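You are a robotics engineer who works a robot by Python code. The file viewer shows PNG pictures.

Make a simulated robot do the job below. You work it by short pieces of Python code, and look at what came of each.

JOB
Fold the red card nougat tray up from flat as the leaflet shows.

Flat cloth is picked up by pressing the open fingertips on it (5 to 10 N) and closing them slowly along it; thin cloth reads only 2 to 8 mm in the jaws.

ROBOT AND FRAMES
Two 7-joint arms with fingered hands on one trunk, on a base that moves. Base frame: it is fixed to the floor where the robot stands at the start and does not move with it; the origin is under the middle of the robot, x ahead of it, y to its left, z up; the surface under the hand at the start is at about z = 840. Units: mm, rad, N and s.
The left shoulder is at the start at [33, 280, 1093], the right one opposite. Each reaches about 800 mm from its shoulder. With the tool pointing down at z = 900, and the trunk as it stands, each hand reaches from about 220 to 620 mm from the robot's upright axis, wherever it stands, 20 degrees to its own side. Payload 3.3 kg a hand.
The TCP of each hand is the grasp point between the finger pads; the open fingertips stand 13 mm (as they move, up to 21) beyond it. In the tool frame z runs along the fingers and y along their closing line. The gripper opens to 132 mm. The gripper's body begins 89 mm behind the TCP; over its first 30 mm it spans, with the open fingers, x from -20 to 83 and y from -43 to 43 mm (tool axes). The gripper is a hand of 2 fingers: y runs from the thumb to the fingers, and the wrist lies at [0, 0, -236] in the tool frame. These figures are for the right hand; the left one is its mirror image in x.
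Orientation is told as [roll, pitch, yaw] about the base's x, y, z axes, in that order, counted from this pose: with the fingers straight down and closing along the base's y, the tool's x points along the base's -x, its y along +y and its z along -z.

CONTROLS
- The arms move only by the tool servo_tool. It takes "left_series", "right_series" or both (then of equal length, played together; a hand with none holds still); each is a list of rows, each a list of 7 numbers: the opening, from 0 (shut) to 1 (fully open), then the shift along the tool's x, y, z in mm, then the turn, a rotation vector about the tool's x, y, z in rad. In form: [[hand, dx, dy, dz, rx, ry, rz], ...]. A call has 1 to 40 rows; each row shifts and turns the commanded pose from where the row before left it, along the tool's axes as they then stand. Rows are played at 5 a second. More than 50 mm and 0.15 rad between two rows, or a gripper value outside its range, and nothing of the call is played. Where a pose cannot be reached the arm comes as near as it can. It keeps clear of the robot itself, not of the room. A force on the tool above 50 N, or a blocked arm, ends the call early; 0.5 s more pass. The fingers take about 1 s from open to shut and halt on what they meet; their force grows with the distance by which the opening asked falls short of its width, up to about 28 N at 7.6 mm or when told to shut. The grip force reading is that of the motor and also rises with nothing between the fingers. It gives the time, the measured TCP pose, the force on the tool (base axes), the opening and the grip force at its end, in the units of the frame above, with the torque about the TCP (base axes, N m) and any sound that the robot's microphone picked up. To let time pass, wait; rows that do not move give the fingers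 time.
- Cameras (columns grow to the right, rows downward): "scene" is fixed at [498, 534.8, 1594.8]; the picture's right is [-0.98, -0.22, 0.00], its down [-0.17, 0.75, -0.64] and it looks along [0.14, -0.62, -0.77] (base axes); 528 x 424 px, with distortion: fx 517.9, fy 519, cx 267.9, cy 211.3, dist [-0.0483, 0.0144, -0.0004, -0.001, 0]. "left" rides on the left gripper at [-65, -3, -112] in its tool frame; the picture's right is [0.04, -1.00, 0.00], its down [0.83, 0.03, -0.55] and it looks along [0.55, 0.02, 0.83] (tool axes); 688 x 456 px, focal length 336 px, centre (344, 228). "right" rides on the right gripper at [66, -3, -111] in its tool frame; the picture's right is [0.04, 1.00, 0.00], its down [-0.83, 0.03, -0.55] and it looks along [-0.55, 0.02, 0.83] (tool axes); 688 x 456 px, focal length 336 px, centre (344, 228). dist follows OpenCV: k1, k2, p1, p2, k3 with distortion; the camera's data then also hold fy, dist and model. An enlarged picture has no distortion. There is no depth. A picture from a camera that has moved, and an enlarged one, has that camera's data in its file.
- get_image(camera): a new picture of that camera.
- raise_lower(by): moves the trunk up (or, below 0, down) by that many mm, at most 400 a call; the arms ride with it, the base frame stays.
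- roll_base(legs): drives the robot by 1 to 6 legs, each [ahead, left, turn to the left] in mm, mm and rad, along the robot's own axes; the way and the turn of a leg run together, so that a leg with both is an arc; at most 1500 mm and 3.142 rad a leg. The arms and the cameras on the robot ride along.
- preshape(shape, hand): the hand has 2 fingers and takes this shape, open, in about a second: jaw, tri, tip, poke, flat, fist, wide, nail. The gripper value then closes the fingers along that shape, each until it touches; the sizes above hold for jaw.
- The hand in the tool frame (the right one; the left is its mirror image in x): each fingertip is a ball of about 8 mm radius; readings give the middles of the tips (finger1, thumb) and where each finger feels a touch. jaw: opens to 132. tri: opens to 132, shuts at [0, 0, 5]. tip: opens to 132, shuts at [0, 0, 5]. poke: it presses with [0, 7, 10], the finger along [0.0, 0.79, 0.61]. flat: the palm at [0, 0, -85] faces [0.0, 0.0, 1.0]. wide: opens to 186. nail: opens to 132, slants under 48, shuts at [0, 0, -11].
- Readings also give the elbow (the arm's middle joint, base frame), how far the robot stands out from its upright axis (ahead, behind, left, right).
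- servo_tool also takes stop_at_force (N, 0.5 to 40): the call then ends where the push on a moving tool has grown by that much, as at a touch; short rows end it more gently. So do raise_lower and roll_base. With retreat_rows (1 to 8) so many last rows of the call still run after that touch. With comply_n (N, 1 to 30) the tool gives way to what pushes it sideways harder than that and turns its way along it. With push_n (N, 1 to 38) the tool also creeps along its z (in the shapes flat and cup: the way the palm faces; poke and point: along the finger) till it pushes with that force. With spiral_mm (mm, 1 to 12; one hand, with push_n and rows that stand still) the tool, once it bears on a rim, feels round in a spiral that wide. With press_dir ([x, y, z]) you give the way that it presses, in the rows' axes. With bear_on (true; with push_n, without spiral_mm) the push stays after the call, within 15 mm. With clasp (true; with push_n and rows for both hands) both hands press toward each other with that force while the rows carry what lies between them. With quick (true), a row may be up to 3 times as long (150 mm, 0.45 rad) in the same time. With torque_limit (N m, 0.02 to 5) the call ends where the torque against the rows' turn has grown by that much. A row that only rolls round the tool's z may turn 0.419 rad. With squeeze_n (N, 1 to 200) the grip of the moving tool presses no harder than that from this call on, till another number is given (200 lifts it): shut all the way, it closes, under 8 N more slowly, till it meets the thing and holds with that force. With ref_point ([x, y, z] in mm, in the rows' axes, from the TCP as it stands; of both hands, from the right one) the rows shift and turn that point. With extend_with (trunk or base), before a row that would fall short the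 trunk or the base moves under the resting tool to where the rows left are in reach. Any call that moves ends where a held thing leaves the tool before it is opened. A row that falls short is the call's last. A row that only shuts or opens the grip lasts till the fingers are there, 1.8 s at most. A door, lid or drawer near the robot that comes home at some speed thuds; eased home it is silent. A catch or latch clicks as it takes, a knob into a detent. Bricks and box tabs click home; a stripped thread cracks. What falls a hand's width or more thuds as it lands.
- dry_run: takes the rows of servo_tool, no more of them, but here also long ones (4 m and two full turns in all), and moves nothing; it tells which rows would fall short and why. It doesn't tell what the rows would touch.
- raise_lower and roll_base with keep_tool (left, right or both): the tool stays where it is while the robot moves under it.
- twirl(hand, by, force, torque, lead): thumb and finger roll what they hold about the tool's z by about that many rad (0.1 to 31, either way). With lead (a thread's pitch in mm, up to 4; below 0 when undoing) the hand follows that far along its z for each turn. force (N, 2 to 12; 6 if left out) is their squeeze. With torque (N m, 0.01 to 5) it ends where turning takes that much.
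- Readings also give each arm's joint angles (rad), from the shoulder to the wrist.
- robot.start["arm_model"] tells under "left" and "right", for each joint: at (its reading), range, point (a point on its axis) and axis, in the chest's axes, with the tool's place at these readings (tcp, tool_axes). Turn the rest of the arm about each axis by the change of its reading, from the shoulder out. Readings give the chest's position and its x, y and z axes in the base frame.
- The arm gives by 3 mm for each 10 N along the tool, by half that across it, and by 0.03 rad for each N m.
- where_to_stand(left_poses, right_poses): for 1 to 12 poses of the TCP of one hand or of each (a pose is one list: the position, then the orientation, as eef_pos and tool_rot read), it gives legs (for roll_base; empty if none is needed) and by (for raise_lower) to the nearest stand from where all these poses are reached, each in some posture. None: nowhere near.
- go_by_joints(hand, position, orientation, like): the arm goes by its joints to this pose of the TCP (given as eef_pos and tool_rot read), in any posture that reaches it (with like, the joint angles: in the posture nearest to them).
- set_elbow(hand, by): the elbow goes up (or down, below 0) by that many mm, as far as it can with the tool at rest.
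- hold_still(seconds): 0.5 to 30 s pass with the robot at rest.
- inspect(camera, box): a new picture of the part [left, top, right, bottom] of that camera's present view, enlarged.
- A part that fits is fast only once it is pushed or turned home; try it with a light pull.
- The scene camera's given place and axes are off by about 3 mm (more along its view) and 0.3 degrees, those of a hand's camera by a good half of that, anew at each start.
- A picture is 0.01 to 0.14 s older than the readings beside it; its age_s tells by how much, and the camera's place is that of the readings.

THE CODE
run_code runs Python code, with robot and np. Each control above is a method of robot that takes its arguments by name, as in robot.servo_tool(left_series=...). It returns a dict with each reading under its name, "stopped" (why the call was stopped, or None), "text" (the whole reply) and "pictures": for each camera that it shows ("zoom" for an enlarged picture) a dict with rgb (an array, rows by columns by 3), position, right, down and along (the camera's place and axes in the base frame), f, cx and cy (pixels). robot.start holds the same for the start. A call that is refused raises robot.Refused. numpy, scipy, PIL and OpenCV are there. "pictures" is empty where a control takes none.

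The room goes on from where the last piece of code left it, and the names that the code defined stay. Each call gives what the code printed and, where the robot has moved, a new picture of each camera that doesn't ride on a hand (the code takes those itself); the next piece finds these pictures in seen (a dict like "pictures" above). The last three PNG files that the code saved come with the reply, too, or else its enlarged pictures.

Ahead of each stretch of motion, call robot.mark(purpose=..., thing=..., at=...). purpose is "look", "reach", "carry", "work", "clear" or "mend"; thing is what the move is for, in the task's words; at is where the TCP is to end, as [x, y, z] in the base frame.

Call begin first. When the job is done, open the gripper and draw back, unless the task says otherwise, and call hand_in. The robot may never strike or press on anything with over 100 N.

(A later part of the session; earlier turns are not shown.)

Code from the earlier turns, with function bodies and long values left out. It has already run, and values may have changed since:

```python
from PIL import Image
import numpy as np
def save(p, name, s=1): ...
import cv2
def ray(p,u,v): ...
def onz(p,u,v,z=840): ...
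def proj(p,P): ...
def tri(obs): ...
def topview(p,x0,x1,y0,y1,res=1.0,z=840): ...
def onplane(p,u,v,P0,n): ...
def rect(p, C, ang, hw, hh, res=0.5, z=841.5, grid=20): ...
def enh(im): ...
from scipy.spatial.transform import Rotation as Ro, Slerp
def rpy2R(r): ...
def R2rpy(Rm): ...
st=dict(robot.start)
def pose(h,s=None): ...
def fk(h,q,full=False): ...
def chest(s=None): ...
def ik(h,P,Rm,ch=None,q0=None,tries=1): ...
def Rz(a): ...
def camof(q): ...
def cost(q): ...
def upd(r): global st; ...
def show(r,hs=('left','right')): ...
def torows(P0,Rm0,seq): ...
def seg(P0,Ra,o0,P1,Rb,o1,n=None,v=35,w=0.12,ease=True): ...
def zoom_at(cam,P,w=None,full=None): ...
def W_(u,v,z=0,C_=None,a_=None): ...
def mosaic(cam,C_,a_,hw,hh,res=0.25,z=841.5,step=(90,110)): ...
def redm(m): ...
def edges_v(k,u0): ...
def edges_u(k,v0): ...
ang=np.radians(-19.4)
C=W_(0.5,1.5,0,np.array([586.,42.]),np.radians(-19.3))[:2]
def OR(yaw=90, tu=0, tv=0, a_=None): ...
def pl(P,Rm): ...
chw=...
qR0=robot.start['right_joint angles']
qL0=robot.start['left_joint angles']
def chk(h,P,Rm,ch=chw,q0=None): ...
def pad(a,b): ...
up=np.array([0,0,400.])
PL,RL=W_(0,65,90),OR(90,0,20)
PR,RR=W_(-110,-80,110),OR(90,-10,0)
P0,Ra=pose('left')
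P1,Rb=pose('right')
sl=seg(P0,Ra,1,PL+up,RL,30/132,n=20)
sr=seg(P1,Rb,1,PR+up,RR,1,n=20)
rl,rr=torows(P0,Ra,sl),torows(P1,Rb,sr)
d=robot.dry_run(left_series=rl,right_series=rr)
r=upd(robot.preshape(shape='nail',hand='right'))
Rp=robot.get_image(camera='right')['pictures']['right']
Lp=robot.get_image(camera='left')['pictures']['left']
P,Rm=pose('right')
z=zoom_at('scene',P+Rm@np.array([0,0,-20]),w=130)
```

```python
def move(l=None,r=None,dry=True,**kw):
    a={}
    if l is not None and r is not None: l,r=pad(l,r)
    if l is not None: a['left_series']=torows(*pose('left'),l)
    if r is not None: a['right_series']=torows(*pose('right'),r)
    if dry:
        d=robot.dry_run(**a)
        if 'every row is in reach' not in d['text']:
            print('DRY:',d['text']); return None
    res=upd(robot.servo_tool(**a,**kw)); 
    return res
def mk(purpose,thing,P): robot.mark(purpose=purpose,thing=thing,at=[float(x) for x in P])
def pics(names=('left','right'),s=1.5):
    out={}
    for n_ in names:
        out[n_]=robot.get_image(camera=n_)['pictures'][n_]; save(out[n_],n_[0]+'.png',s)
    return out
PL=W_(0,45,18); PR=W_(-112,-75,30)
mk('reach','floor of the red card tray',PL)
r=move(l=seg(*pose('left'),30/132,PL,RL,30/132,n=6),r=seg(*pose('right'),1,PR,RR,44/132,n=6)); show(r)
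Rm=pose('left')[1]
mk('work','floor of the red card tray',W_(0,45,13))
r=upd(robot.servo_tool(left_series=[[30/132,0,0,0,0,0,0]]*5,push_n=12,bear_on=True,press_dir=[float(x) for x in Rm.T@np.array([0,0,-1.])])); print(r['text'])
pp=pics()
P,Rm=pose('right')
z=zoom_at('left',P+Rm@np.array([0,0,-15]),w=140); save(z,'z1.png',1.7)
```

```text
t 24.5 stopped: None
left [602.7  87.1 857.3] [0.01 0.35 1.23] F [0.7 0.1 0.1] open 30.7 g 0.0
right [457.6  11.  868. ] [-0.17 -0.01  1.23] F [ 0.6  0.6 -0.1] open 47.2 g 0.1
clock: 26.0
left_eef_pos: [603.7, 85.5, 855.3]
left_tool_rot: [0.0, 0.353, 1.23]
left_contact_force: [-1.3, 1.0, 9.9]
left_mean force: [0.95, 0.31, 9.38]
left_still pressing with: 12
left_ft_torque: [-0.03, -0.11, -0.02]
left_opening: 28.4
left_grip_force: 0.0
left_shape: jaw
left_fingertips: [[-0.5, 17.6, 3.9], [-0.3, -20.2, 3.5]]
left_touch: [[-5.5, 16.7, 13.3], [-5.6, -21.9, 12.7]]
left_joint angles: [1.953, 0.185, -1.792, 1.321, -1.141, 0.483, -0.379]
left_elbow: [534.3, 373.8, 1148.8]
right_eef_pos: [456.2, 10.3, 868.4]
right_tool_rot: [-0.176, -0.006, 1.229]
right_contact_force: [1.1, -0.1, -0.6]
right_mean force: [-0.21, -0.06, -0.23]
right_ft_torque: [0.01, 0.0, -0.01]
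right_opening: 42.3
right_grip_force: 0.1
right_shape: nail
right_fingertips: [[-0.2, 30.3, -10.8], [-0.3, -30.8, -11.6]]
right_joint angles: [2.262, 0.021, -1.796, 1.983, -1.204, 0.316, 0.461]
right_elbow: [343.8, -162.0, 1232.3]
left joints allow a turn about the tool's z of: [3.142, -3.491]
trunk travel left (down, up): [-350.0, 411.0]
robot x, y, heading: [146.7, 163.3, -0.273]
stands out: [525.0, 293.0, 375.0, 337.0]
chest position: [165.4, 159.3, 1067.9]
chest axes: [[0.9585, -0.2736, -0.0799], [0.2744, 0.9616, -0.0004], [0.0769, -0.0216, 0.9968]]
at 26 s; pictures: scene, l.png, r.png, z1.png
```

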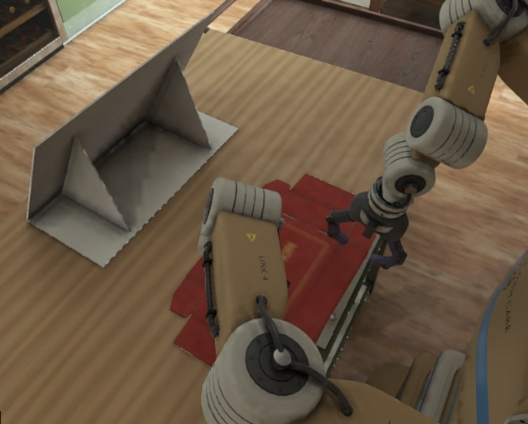

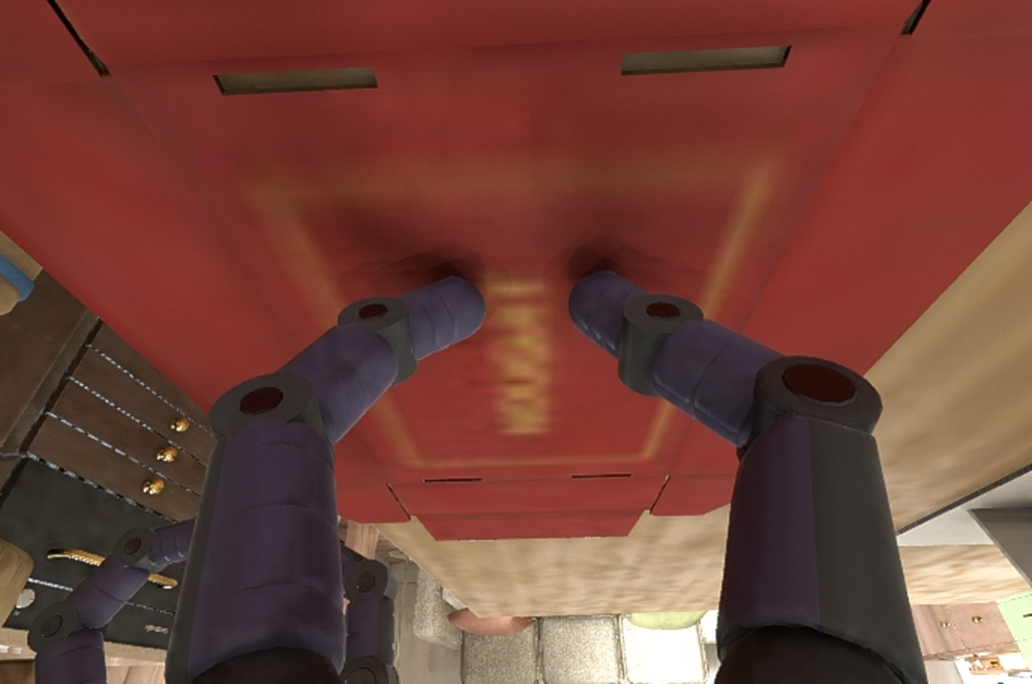

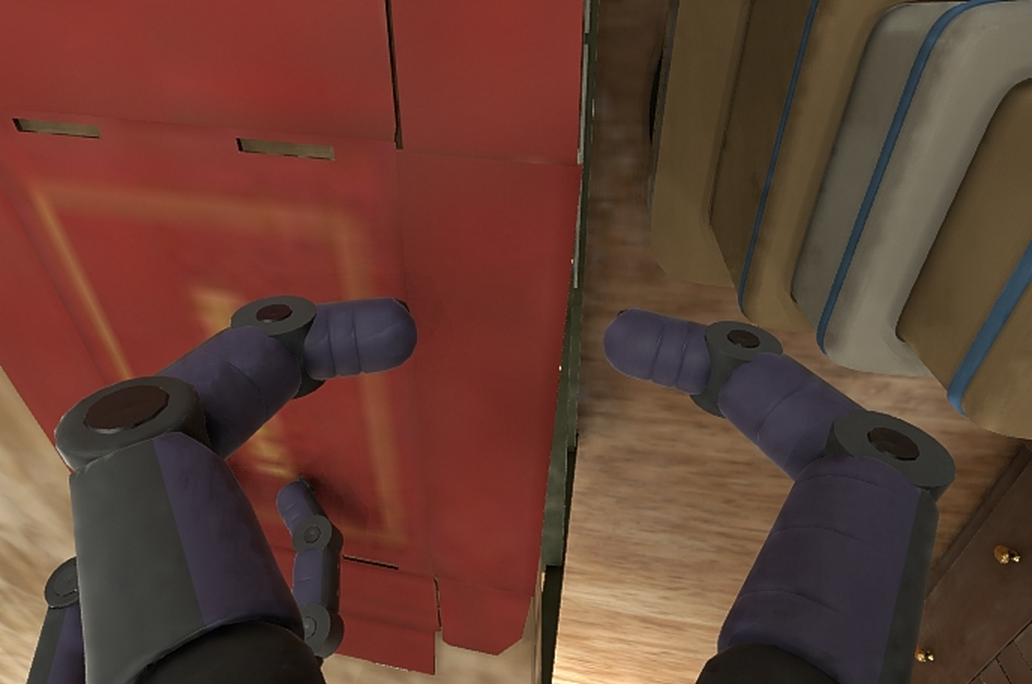

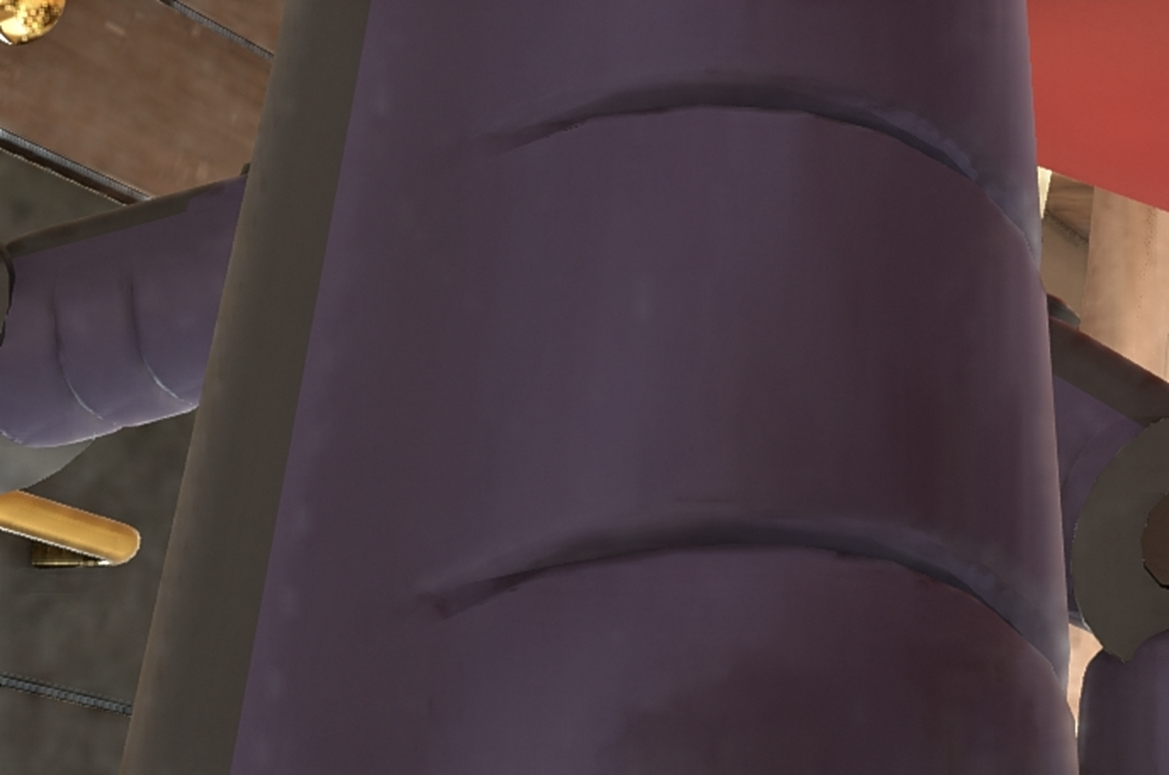

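```python
P,Rm=pose('right')
for uv in [(273,313),(742,339),(128,405),(895,443)]:
    X=onplane(pp['right'],uv[0]/1.5,uv[1]/1.5,P+Rm@np.array([11,0,0]),Rm[:,0]); print(Rm.T@(X-P))
def side(p,P,Rm,x,y0,y1,z0,z1,res=0.08,grid=5):
    ys=np.arange(y0,y1,res); zs_=np.arange(z0,z1,res); Z,Y=np.meshgrid(zs_,ys,indexing='ij')
    X=P+np.stack([np.full(Y.size,x),Y.ravel(),Z.ravel()],1)@Rm.T
    uv=proj(p,X).reshape(Y.shape+(2,)).astype(np.float32)
    im=cv2.remap(np.asarray(p['rgb']).astype(np.uint8),uv[...,0],uv[...,1],cv2.INTER_CUBIC)
    im=(255*(im/255.)**0.6).astype(np.uint8)
    for g in range(int(np.ceil(y0/grid))*grid,int(y1),grid):
        c=int((g-y0)/res); cv2.line(im,(c,0),(c,10),(255,255,0),1); cv2.putText(im,str(g),(c-8,22),0,0.4,(255,255,255),1)
        for h in range(int(np.ceil(z0/grid))*grid,int(z1),grid): cv2.circle(im,(c,int((h-z0)/res)),1,(0,255,255),-1)
    for g in range(int(np.ceil(z0/grid))*grid,int(z1),grid):
        c=int((g-z0)/res); cv2.putText(im,str(g),(2,c+4),0,0.4,(255,255,255),1)
    return im
PL_,RL_=pose('left')
z=zoom_at('right',PL_+RL_@np.array([0,20,-5])); Image.fromarray(side(z,PL_,RL_,0,0,50,-35,25)).save('z1.png')
z=zoom_at('scene',P+Rm@np.array([0,0,-20])); save(z,'z2.png',2)
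z=zoom_at('right',P+Rm@np.array([0,32,-11])); save(z,'z3.png',1.5)
```

```text
[ 11.   -48.51 -25.96]
[ 11.    45.4  -29.25]
[ 11.   -59.07 -54.52]
[ 11.    58.48 -57.49]
at 26 s; pictures: z1.png, z2.png, z3.png
```

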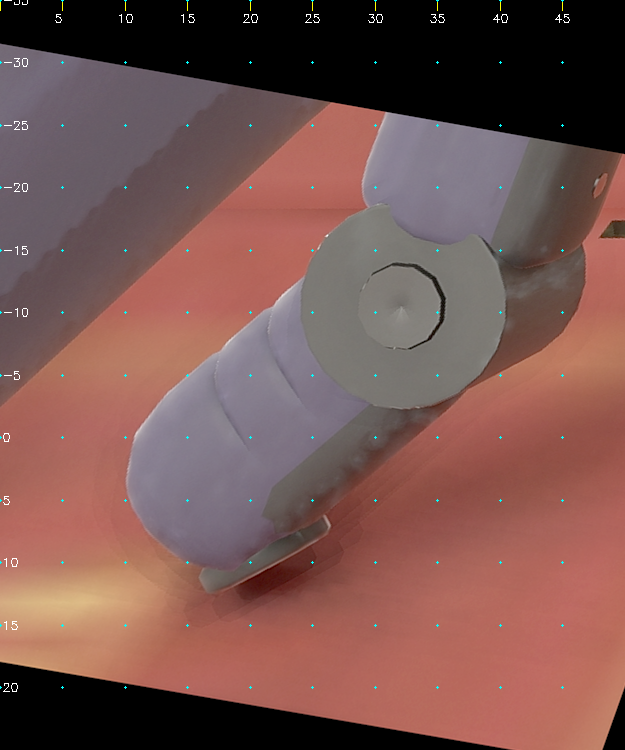

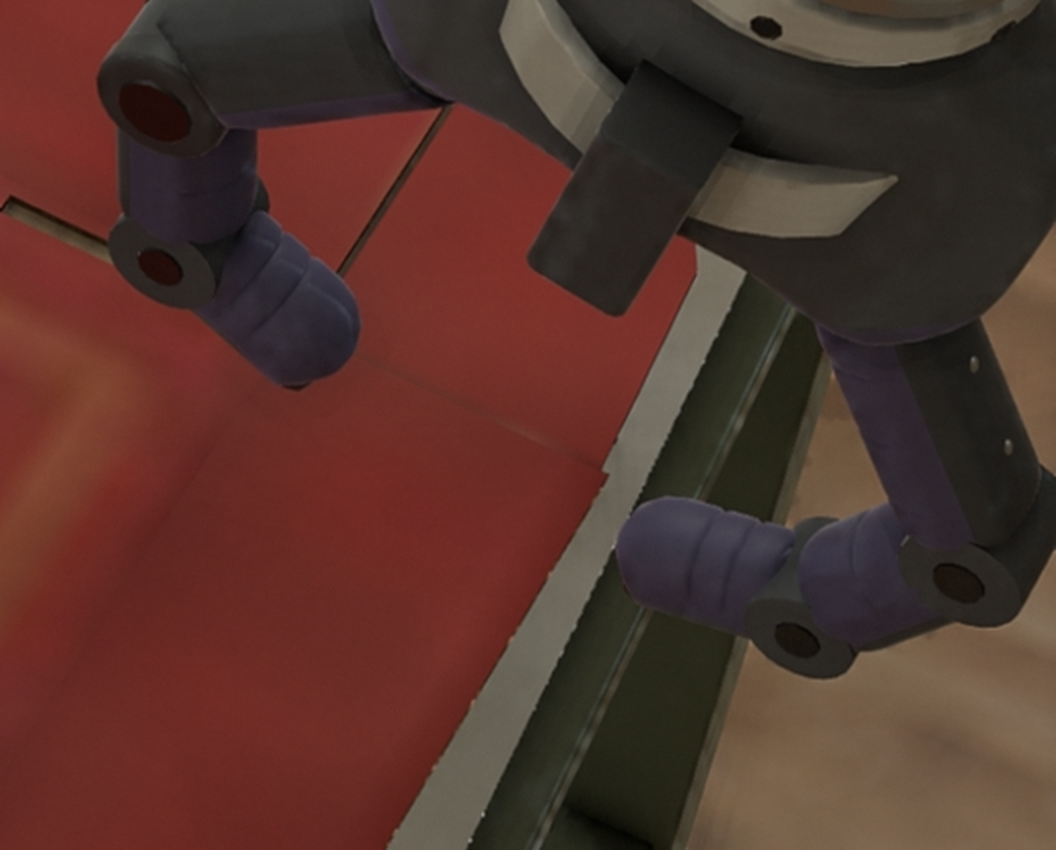

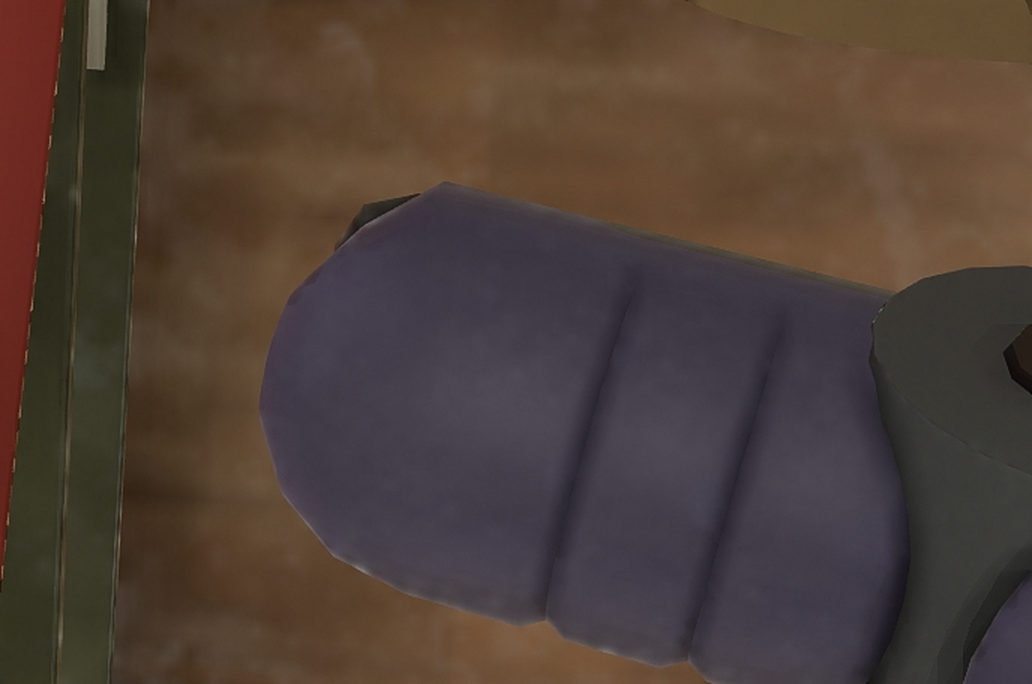

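```python
ZT=839.7; TH=1.3
def loc(X,C_=None,a_=None):
    C_=C if C_ is None else C_; a_=ang if a_ is None else a_
    return Rz(-a_)@(np.array(X)-np.array([C_[0],C_[1],ZT]))
def slot_centres(cam,guess,w=None):
    full=robot.get_image(camera=cam)['pictures'][cam]; out=[]
    for g in guess:
        t=zoom_at(cam,W_(g[0],g[1],TH),full=full,w=w)
        res=0.1; us_=np.arange(-25,25,res)+g[0]; vs_=np.arange(-10,10,res)+g[1]
        U,V=np.meshgrid(us_,vs_,indexing='ij')
        X=np.stack([C[0]+U*np.cos(ang)-V*np.sin(ang),C[1]+U*np.sin(ang)+V*np.cos(ang),np.full(U.shape,ZT+TH)],-1).reshape(-1,3)
        uv=proj(t,X).reshape(U.shape+(2,)).astype(np.float32)
        im=cv2.remap(np.asarray(t['rgb']).astype(np.uint8),uv[...,0],uv[...,1],cv2.INTER_LINEAR,borderValue=(150,40,40)).astype(float)
        m=((im[...,0]<1.8*im[...,1])|(im[...,0]<55)).astype(np.uint8)
        n_,lab,stt,cen=cv2.connectedComponentsWithStats(m)
        k=1+np.argmax(stt[1:,4]); mm=lab==k
        out.append((U[mm].mean(),V[mm].mean(),U[mm].min(),U[mm].max(),V[mm].min(),V[mm].max()))
    return np.array(out)
print(slot_centres('left',[(38,101.3),(-38,101.3)],w=200))
print(slot_centres('right',[(38,-101.3),(-38,-101.3)],w=160))
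for uv in [(581,166),(566,300),(548,500),(535,592)]: print(loc(onz(pp['right'],uv[0]/1.5,uv[1]/1.5,ZT+TH)))
P,Rm=pose('left')
for uv in [(372,311),(662,310),(260,400),(818,383)]:
    X=onplane(pp['left'],uv[0]/1.5,uv[1]/1.5,P+Rm@np.array([-11,0,0]),Rm[:,0]); print(Rm.T@(X-P),loc(X+Rm@np.array([11,0,0])))
```

```text
[[ 37.54  99.8   22.3   52.8   97.9  101.8 ]
 [-39.15  99.7  -54.3  -24.    97.8  101.6 ]]
[[  37.   -101.61   22.     52.1  -103.5   -99.7 ]
 [ -39.11 -101.48  -54.1   -23.9  -103.4   -99.6 ]]
[-124.74 -103.94    1.3 ]
[-124.62  -63.09    1.3 ]
[-126.15   31.96    1.3 ]
[-124.96  101.83    1.3 ]
[-11.    33.15 -15.18] [-31.39  50.73  29.84]
[-11.   -29.86 -19.26] [31.62 52.   33.67]
[-11.    45.5  -45.02] [-43.72  61.07  57.85]
[-11.   -49.72 -45.27] [51.5  60.95 58.08]
at 26 s; pictures: 100_zoom.png, 102_zoom.png, 103_zoom.png
```

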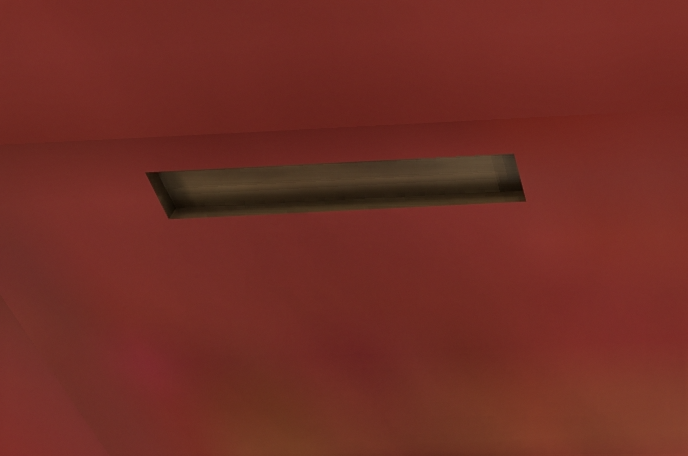

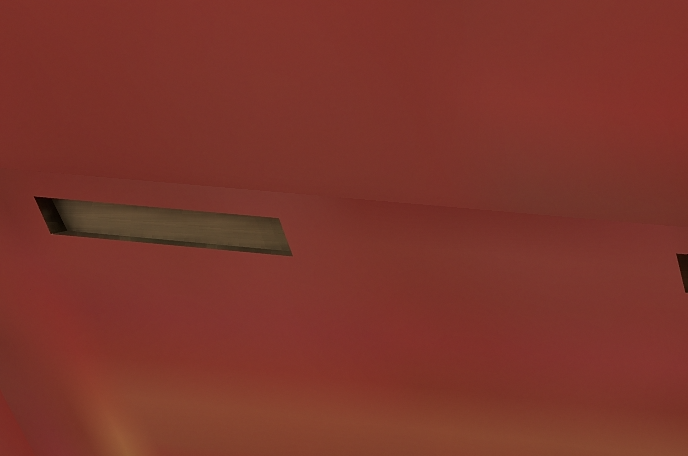

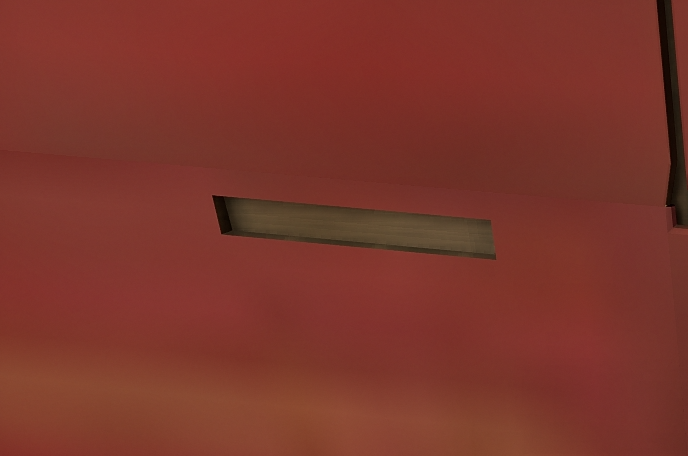

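```python
C=W_(-1.0,-0.8)[:2]
NO=44/132
tipA=np.array([0,30.3,-10.8]); tipB=np.array([0,-30.8,-11.6])
def at_tip(X,Rm,tip,o): return (np.array(X)-Rm@tip,Rm,o)
def tips(h,s=None):
    s=s or st; P,Rm=pose(h,s); return [loc(P+Rm@np.array(t)) for t in s[h+'_fingertips']]
print(tips('right'))
R20=OR(90,-20,0)
w0=at_tip(W_(-136,-85,6),R20,tipA,NO)
sq=seg(*pose('right'),NO,*w0,n=3)+[at_tip(W_(u,-85,z),R20,tipA,NO) for u,z in [(-135,-3),(-131,-7.5),(-125,-7.5),(-125,-7.5)]]
mk('reach','near long wall',sq[-1][0])
r=move(r=sq); show(r); print(tips('right'), r.get('right_touch'))
pp=pics()
```

```text
[array([-143.12,  -73.45,   34.03]), array([-83.1 , -73.61,  45.52])]
t 27.9 stopped: None
left [602.3  86.1 857.6] [0.   0.35 1.23] F [-2.3  2.  13.2] open 31.6 g 0.0
right [469.9  -6.7 834. ] [-0.35  0.    1.24] F [ 0.3  0.4 -0.1] open 42.2 g 0.1
[array([-124.5 ,  -85.39,   -6.69]), array([-67.85, -84.83,  15.73])] [[-0.5, 26.7, -17.0], None]
at 28 s; pictures: scene, l.png, r.png
```

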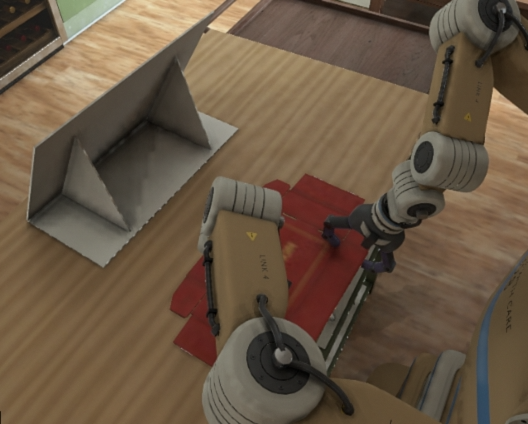

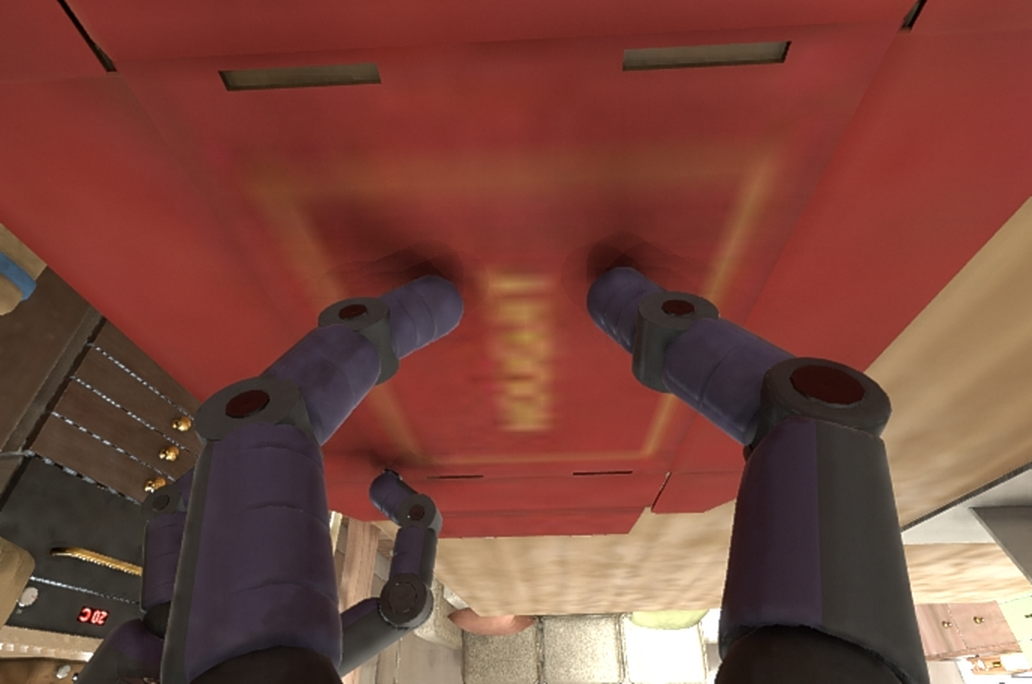

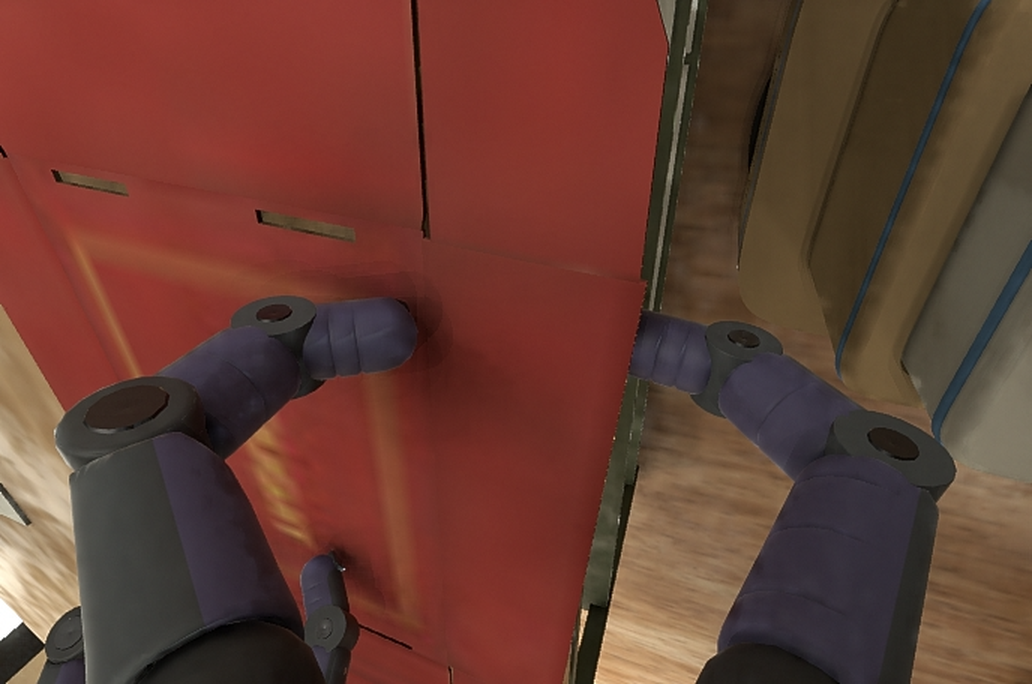

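```python
print(st.get('left_touch'),[loc(pose('left')[0]+pose('left')[1]@np.array(t)) for t in st['left_touch'] if t])
HU=71.5
def wallpt(th,rho=43,off=8.7):
    t=np.radians(th); return (-HU-rho*np.cos(t)-off*np.sin(t),0.7+rho*np.sin(t)-off*np.cos(t))
sq=[at_tip(W_(u,-85,z),R20,tipA,NO) for u,z in [(-123.5,-1),(-122,7),(-118,13)]]
for th_,ta in [(38,19),(50,17),(62,15),(74,13),(86,11)]:
    u,z=wallpt(th_); sq.append(at_tip(W_(u,-85,z),OR(90,-ta,0),tipA,NO))
sq.append(sq[-1]); sq.append(sq[-1])
mk('work','near long wall',sq[-1][0])
r=move(r=sq); show(r); print(tips('right'), r.get('right_touch'),r.get('right_mean force'))
pp=pics()
```

```text
[[-4.5, 23.0, 13.6], [-4.8, -28.2, 13.8]] [array([-21.8 ,  45.9 ,   3.63]), array([29.4 , 45.96,  3.24])]
t 30.2 stopped: None
left [605.1  86.1 858.1] [-0.    0.35  1.23] F [ 1.3 -0.5 11.5] open 31.3 g 0.0
right [510.3 -20.  876.5] [-0.19  0.    1.24] F [-3.1 -1.1  0.2] open 41.6 g 0.0
[array([-81.09, -85.26,  42.09]), array([-21.93, -84.45,  54.27])] [[0.1, 22.8, -11.5], None] [-2.85, -0.24, -0.75]
at 30 s; pictures: scene, l.png, r.png
```

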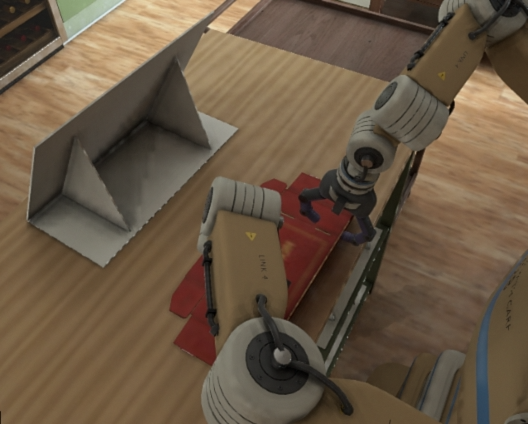

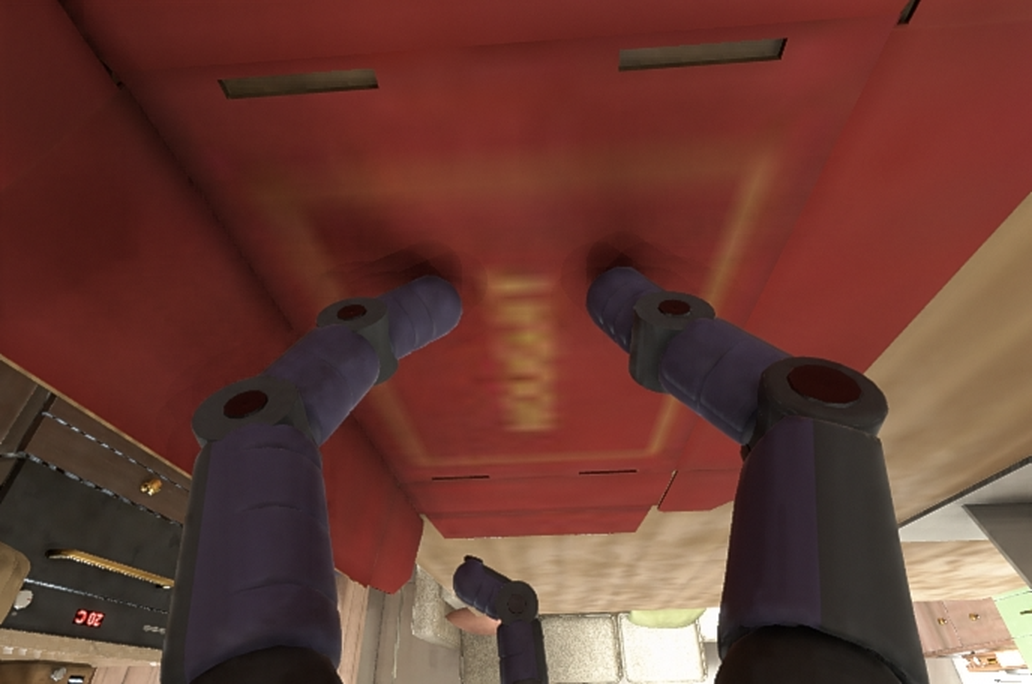

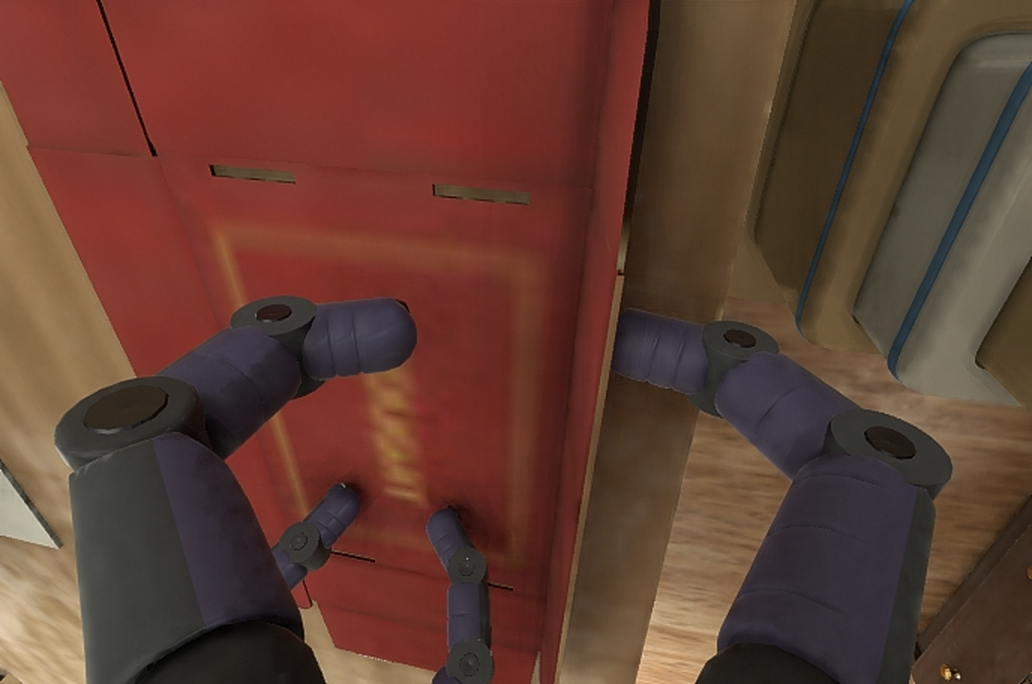

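```python
ZT=840.8; TH=1.5
def rot(ax,deg): return Ro.from_rotvec(np.array(ax,float)*np.radians(deg)).as_matrix()
HV=106.0; EV=104.0; ZH=0.75
def panels(a):
    # a: dict of angles; walls 'n','f'; ears 'nl','nr','fl','fr'; ends 'l','r' (+'l1','l2',...)
    out={}
    out['base']=np.array([[-HU,-HV,TH],[HU,-HV,TH],[HU,HV,TH],[-HU,HV,TH]])
    for su,w in((-1,'n'),(1,'f')):
        Rw=rot([0,-su,0],a.get(w,0)); h=np.array([su*HU,0,ZH])
        out[w]=h+np.array([[0,-EV,0],[su*51.7,-EV,0],[su*51.7,EV,0],[0,EV,0]])@Rw.T
        for sv,e in((1,'l'),(-1,'r')):
            Re=rot([sv,0,0],a.get(w+e,0))
            pts=np.array([[1.8,0],[50.3,0],[47.6,41.5],[34.6,66.5],[5.7,66.5],[1.8,62.5]])
            X=np.stack([su*pts[:,0],sv*pts[:,1],0*pts[:,0]],1)@Re.T+[0,sv*EV,0]
            out[w+e]=h+X@Rw.T
    for sv,e in((1,'l'),(-1,'r')):
        h=np.array([0,sv*HV,ZH]); t=a.get(e,0)
        for nm,Ln,w0_,w1_,dt in((e,52.7,72,72,0),(e+'1',4,69.3,69.1,a.get(e+'1',0)),(e+'2',50.8,69.1,66.2,a.get(e+'2',0))):
            t+=dt; d=np.array([0,sv*np.cos(np.radians(t)),np.sin(np.radians(t))]); h2=h+Ln*d
            out[nm]=np.array([h+[-w0_,0,0],h+[w0_,0,0],h2+[w1_,0,0],h2+[-w1_,0,0]]); h=h2
        for su in(-1,1):
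            out['slot%s%d'%(e,su)]=np.array([[su*23,sv*99.5,TH],[su*53,sv*99.5,TH],[su*53,sv*103.2,TH],[su*23,sv*103.2,TH]])
    return out
def toW(X,C_=None,a_=None):
    C_=C if C_ is None else C_; a_=ang if a_ is None else a_
    return np.atleast_2d(X)@Rz(a_).T+np.array([C_[0],C_[1],ZT])
def overlay(p,a,name,s=1.5,gam=0.75):
    im=cv2.resize(np.asarray(p['rgb']).astype(np.uint8),None,fx=s,fy=s,interpolation=cv2.INTER_CUBIC)
    im=(255*(im/255.)**gam).astype(np.uint8)
    for k,X in panels(a).items():
        X=toW(X)
        for i in range(len(X)):
            seg_=X[i]+np.linspace(0,1,14)[:,None]*(X[(i+1)%len(X)]-X[i])
            ok=((seg_-p['position'])@p['along'])>15
            uv=(proj(p,seg_)+0.5)*s-0.5
            for j in range(13):
                if ok[j] and ok[j+1] and np.abs(uv[j:j+2]).max()<4000 and j%2==0: cv2.line(im,tuple(np.round(uv[j]*16).astype(int)),tuple(np.round(uv[j+1]*16).astype(int)),(0,255,255),1,cv2.LINE_AA,4)
    Image.fromarray(im).save(name)
def fitpose(meas,nom):
    global C,ang
    meas=np.array(meas)[:,:2]; nom=np.array(nom,float); m0,n0=meas.mean(0),nom.mean(0)
    A_,B_=nom-n0,meas-m0; da=np.arctan2((A_[:,0]*B_[:,1]-A_[:,1]*B_[:,0]).sum(),(A_*B_).sum())
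    t=m0-Rz(da)[:2,:2]@n0; print('shift',t,'turn',np.degrees(da),'res',(meas-(nom@Rz(da)[:2,:2].T+t)).ravel())
    C=W_(*t)[:2]; ang=ang+da
NL=[(38,101.35),(-38,101.35)]; NR=[(38,-101.35),(-38,-101.35)]
m=np.vstack([slot_centres('left',NL,w=200),slot_centres('right',NR,w=160)]); print(m)
fitpose(m,NL+NR)
A=dict(n=86)
overlay(pp['left'],A,'l.png'); overlay(pp['right'],A,'r.png')
```

```text
[[  40.33  101.72   25.4    55.3    99.55  103.85]
 [ -35.1   100.19  -50.    -20.3    98.05  102.35]
 [  43.17 -101.2    28.3    58.2  -103.35  -99.05]
 [ -32.55 -102.61  -47.5   -17.5  -104.75 -100.45]]
shift [ 3.96 -0.47] turn 0.8047401776479086 res [-0.21  0.32  0.36 -0.14 -0.21  0.08  0.06 -0.26]
at 30 s; pictures: l.png, r.png
```

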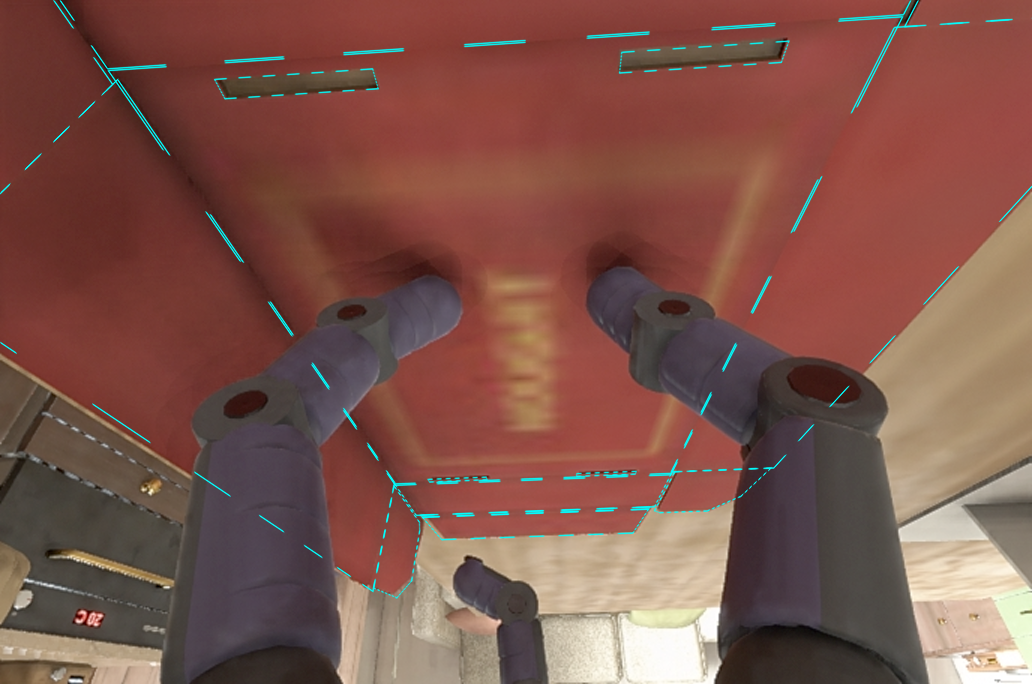

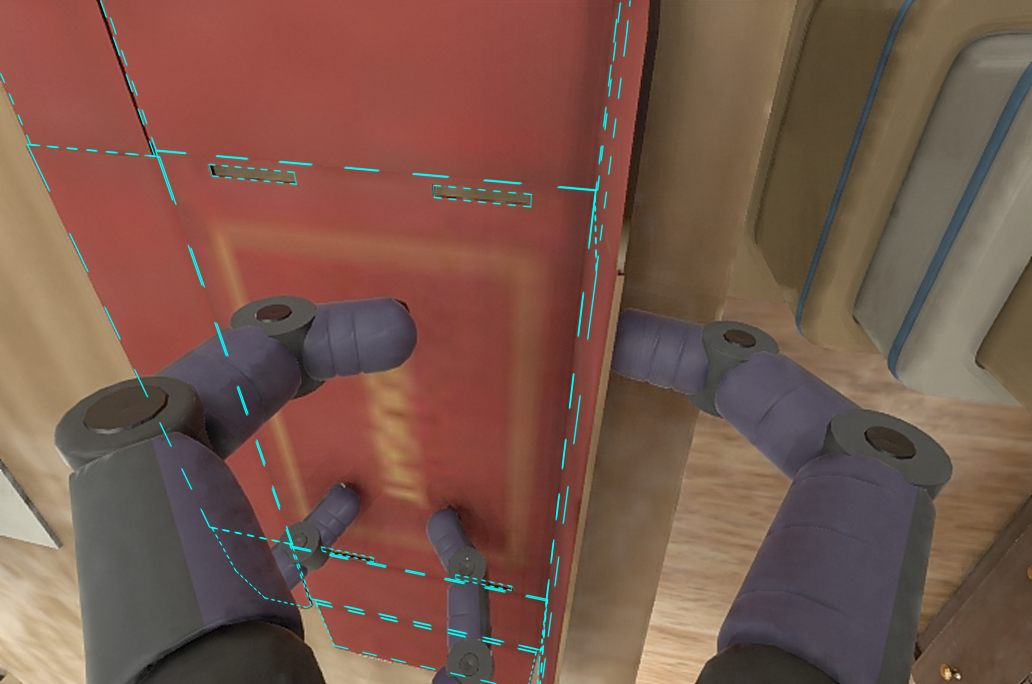

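```python
sq=[]
for th_,ta in [(90,10),(100,9),(110,8),(118,7)]:
    u,z=wallpt(th_); sq.append(at_tip(W_(u,-85,z),OR(90,-ta,0),tipA,NO))
sq.append(sq[-1]); sq.append(sq[-1])
mk('work','near long wall',sq[-1][0])
r=move(r=sq); show(r); print(tips('right'), r.get('right_touch'),r.get('right_mean force'))
pp=pics()
m=np.vstack([slot_centres('left',NL,w=200),slot_centres('right',NR,w=160)]); fitpose(m,NL+NR)
A=dict(n=115)
overlay(pp['left'],A,'l.png'); overlay(pp['right'],A,'r.png')
```

```text
t 31.9 stopped: None
left [604.9  86.  857.8] [0.   0.35 1.23] F [ 3.6 -2.  11.9] open 29.8 g 0.1
right [536.  -31.5 877.8] [-0.12  0.    1.24] F [-4.1  0.1  1.1] open 43.3 g 0.1
[array([-60.01, -85.44,  44.41]), array([  2.19, -86.2 ,  52.29])] [[-3.5, 26.1, -4.8], None] [-2.96, 0.7, 0.78]
shift [ 3.23 -0.55] turn 2.4994541960894523 res [-0.   -0.57 -0.05 -0.53 -0.21  0.3   0.26  0.8 ]
at 32 s; pictures: scene, l.png, r.png
```

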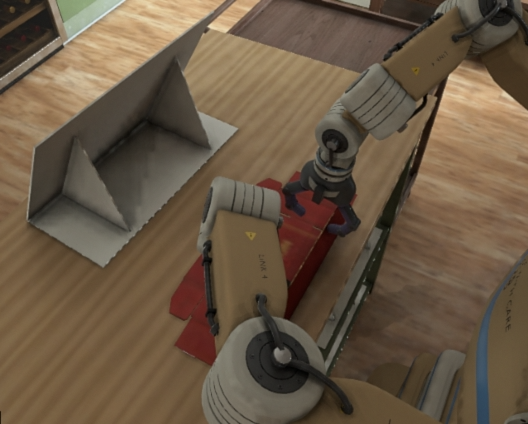

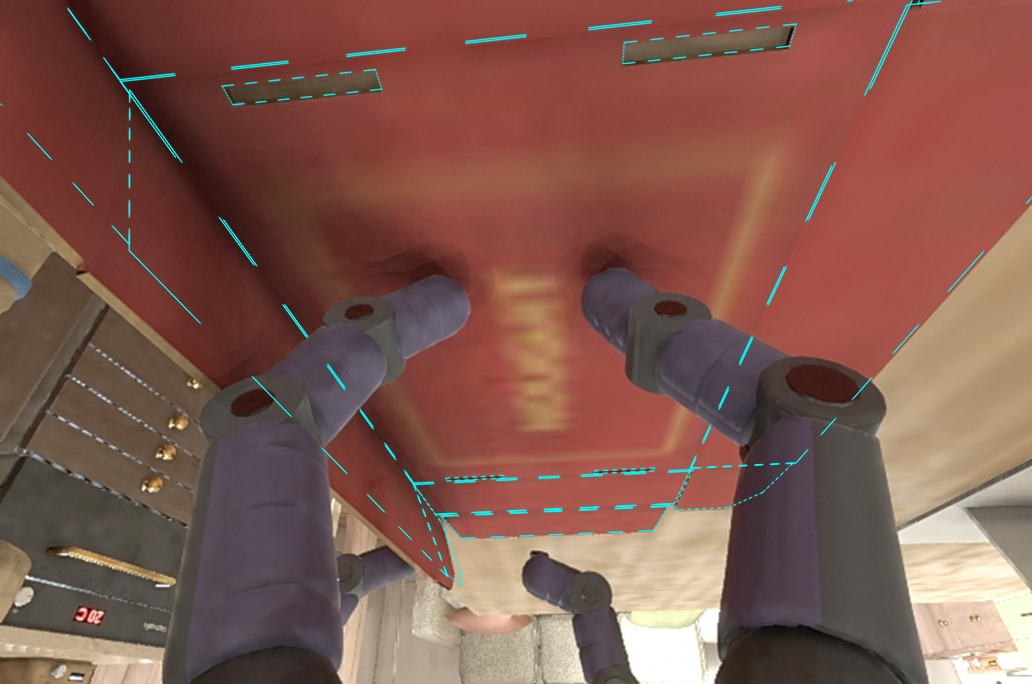

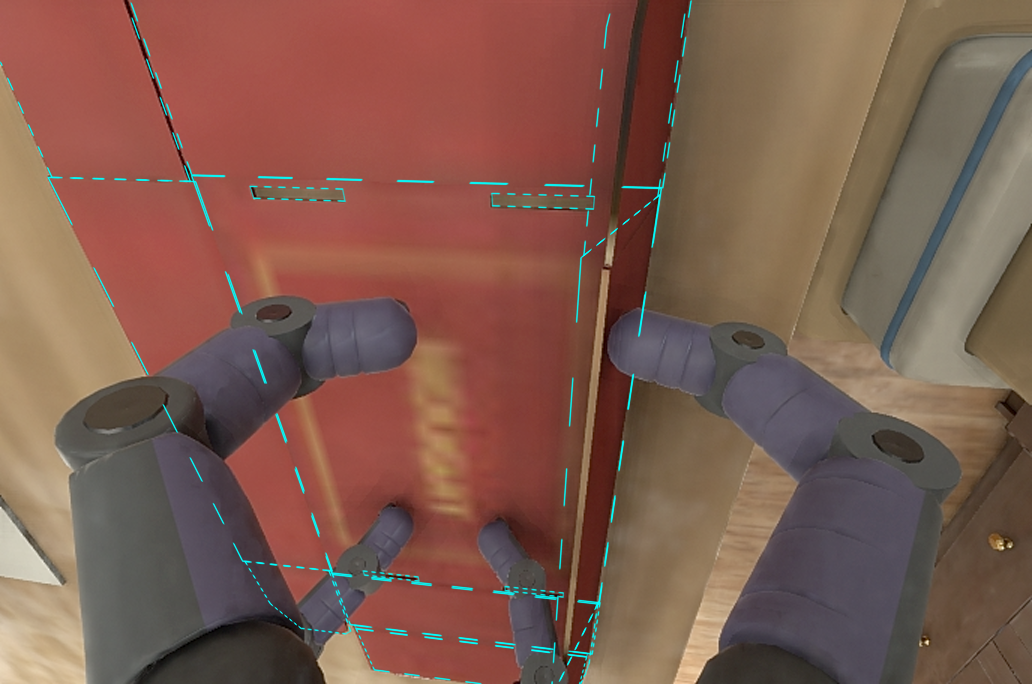

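```python
def wall_angle(p,u,v,su=-1):
    # angle of a long wall from a pixel on its top edge
    o,d=ray(p,u,v); o=loc(o); d=Rz(-ang).T.T@d
    o2=np.array([o[0]-su*HU,o[2]-ZH]); d2=np.array([d[0],d[2]])
    ts=np.roots([d2@d2,2*o2@d2,o2@o2-51.7**2]).real
    return [(round(float(np.degrees(np.arctan2((o2+t*d2)[1],su*(o2+t*d2)[0]))),1),round(float(o[1]+t*d[1]))) for t in sorted(ts)]
print(wall_angle(pp['right'],606/1.5,270/1.5),wall_angle(pp['left'],82/1.5,272/1.5))
sq=[]
for th_,ta in [(98,8),(84,9),(72,10)]:
    u,z=wallpt(th_); sq.append(at_tip(W_(u,-78,z+2),OR(90,-ta,0),tipA,NO))
mk('clear','near long wall',sq[-1][0])
r=move(r=sq); show(r); print(tips('right'), r.get('right_touch'),r.get('right_mean force'))
pp=pics()
m=np.vstack([slot_centres('left',NL,w=200),slot_centres('right',NR,w=160)]); fitpose(m,NL+NR)
A=dict(n=85)
overlay(pp['left'],A,'l.png'); overlay(pp['right'],A,'r.png')
```

```text
[(108.4, -102), (-100.2, -56)] [(107.5, 103), (-3.1, 56)]
t 33.0 stopped: None
left [605.3  86.1 858.1] [-0.    0.35  1.23] F [ 2.6 -1.2 12.2] open 29.7 g 0.0
right [511.2 -19.5 875.1] [-0.18 -0.    1.29] F [0.1 1.  0.2] open 41.0 g 0.0
[array([-91.17, -79.66,  39.85]), array([-32.9 , -79.54,  51.42])] [[-0.6, 21.4, -11.8], None] None
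shift [0.57 0.41] turn -0.6687180672723045 res [ 0.09 -0.06  0.15 -0.87 -0.49  0.74  0.26  0.2 ]
at 33 s; pictures: scene, l.png, r.png
```

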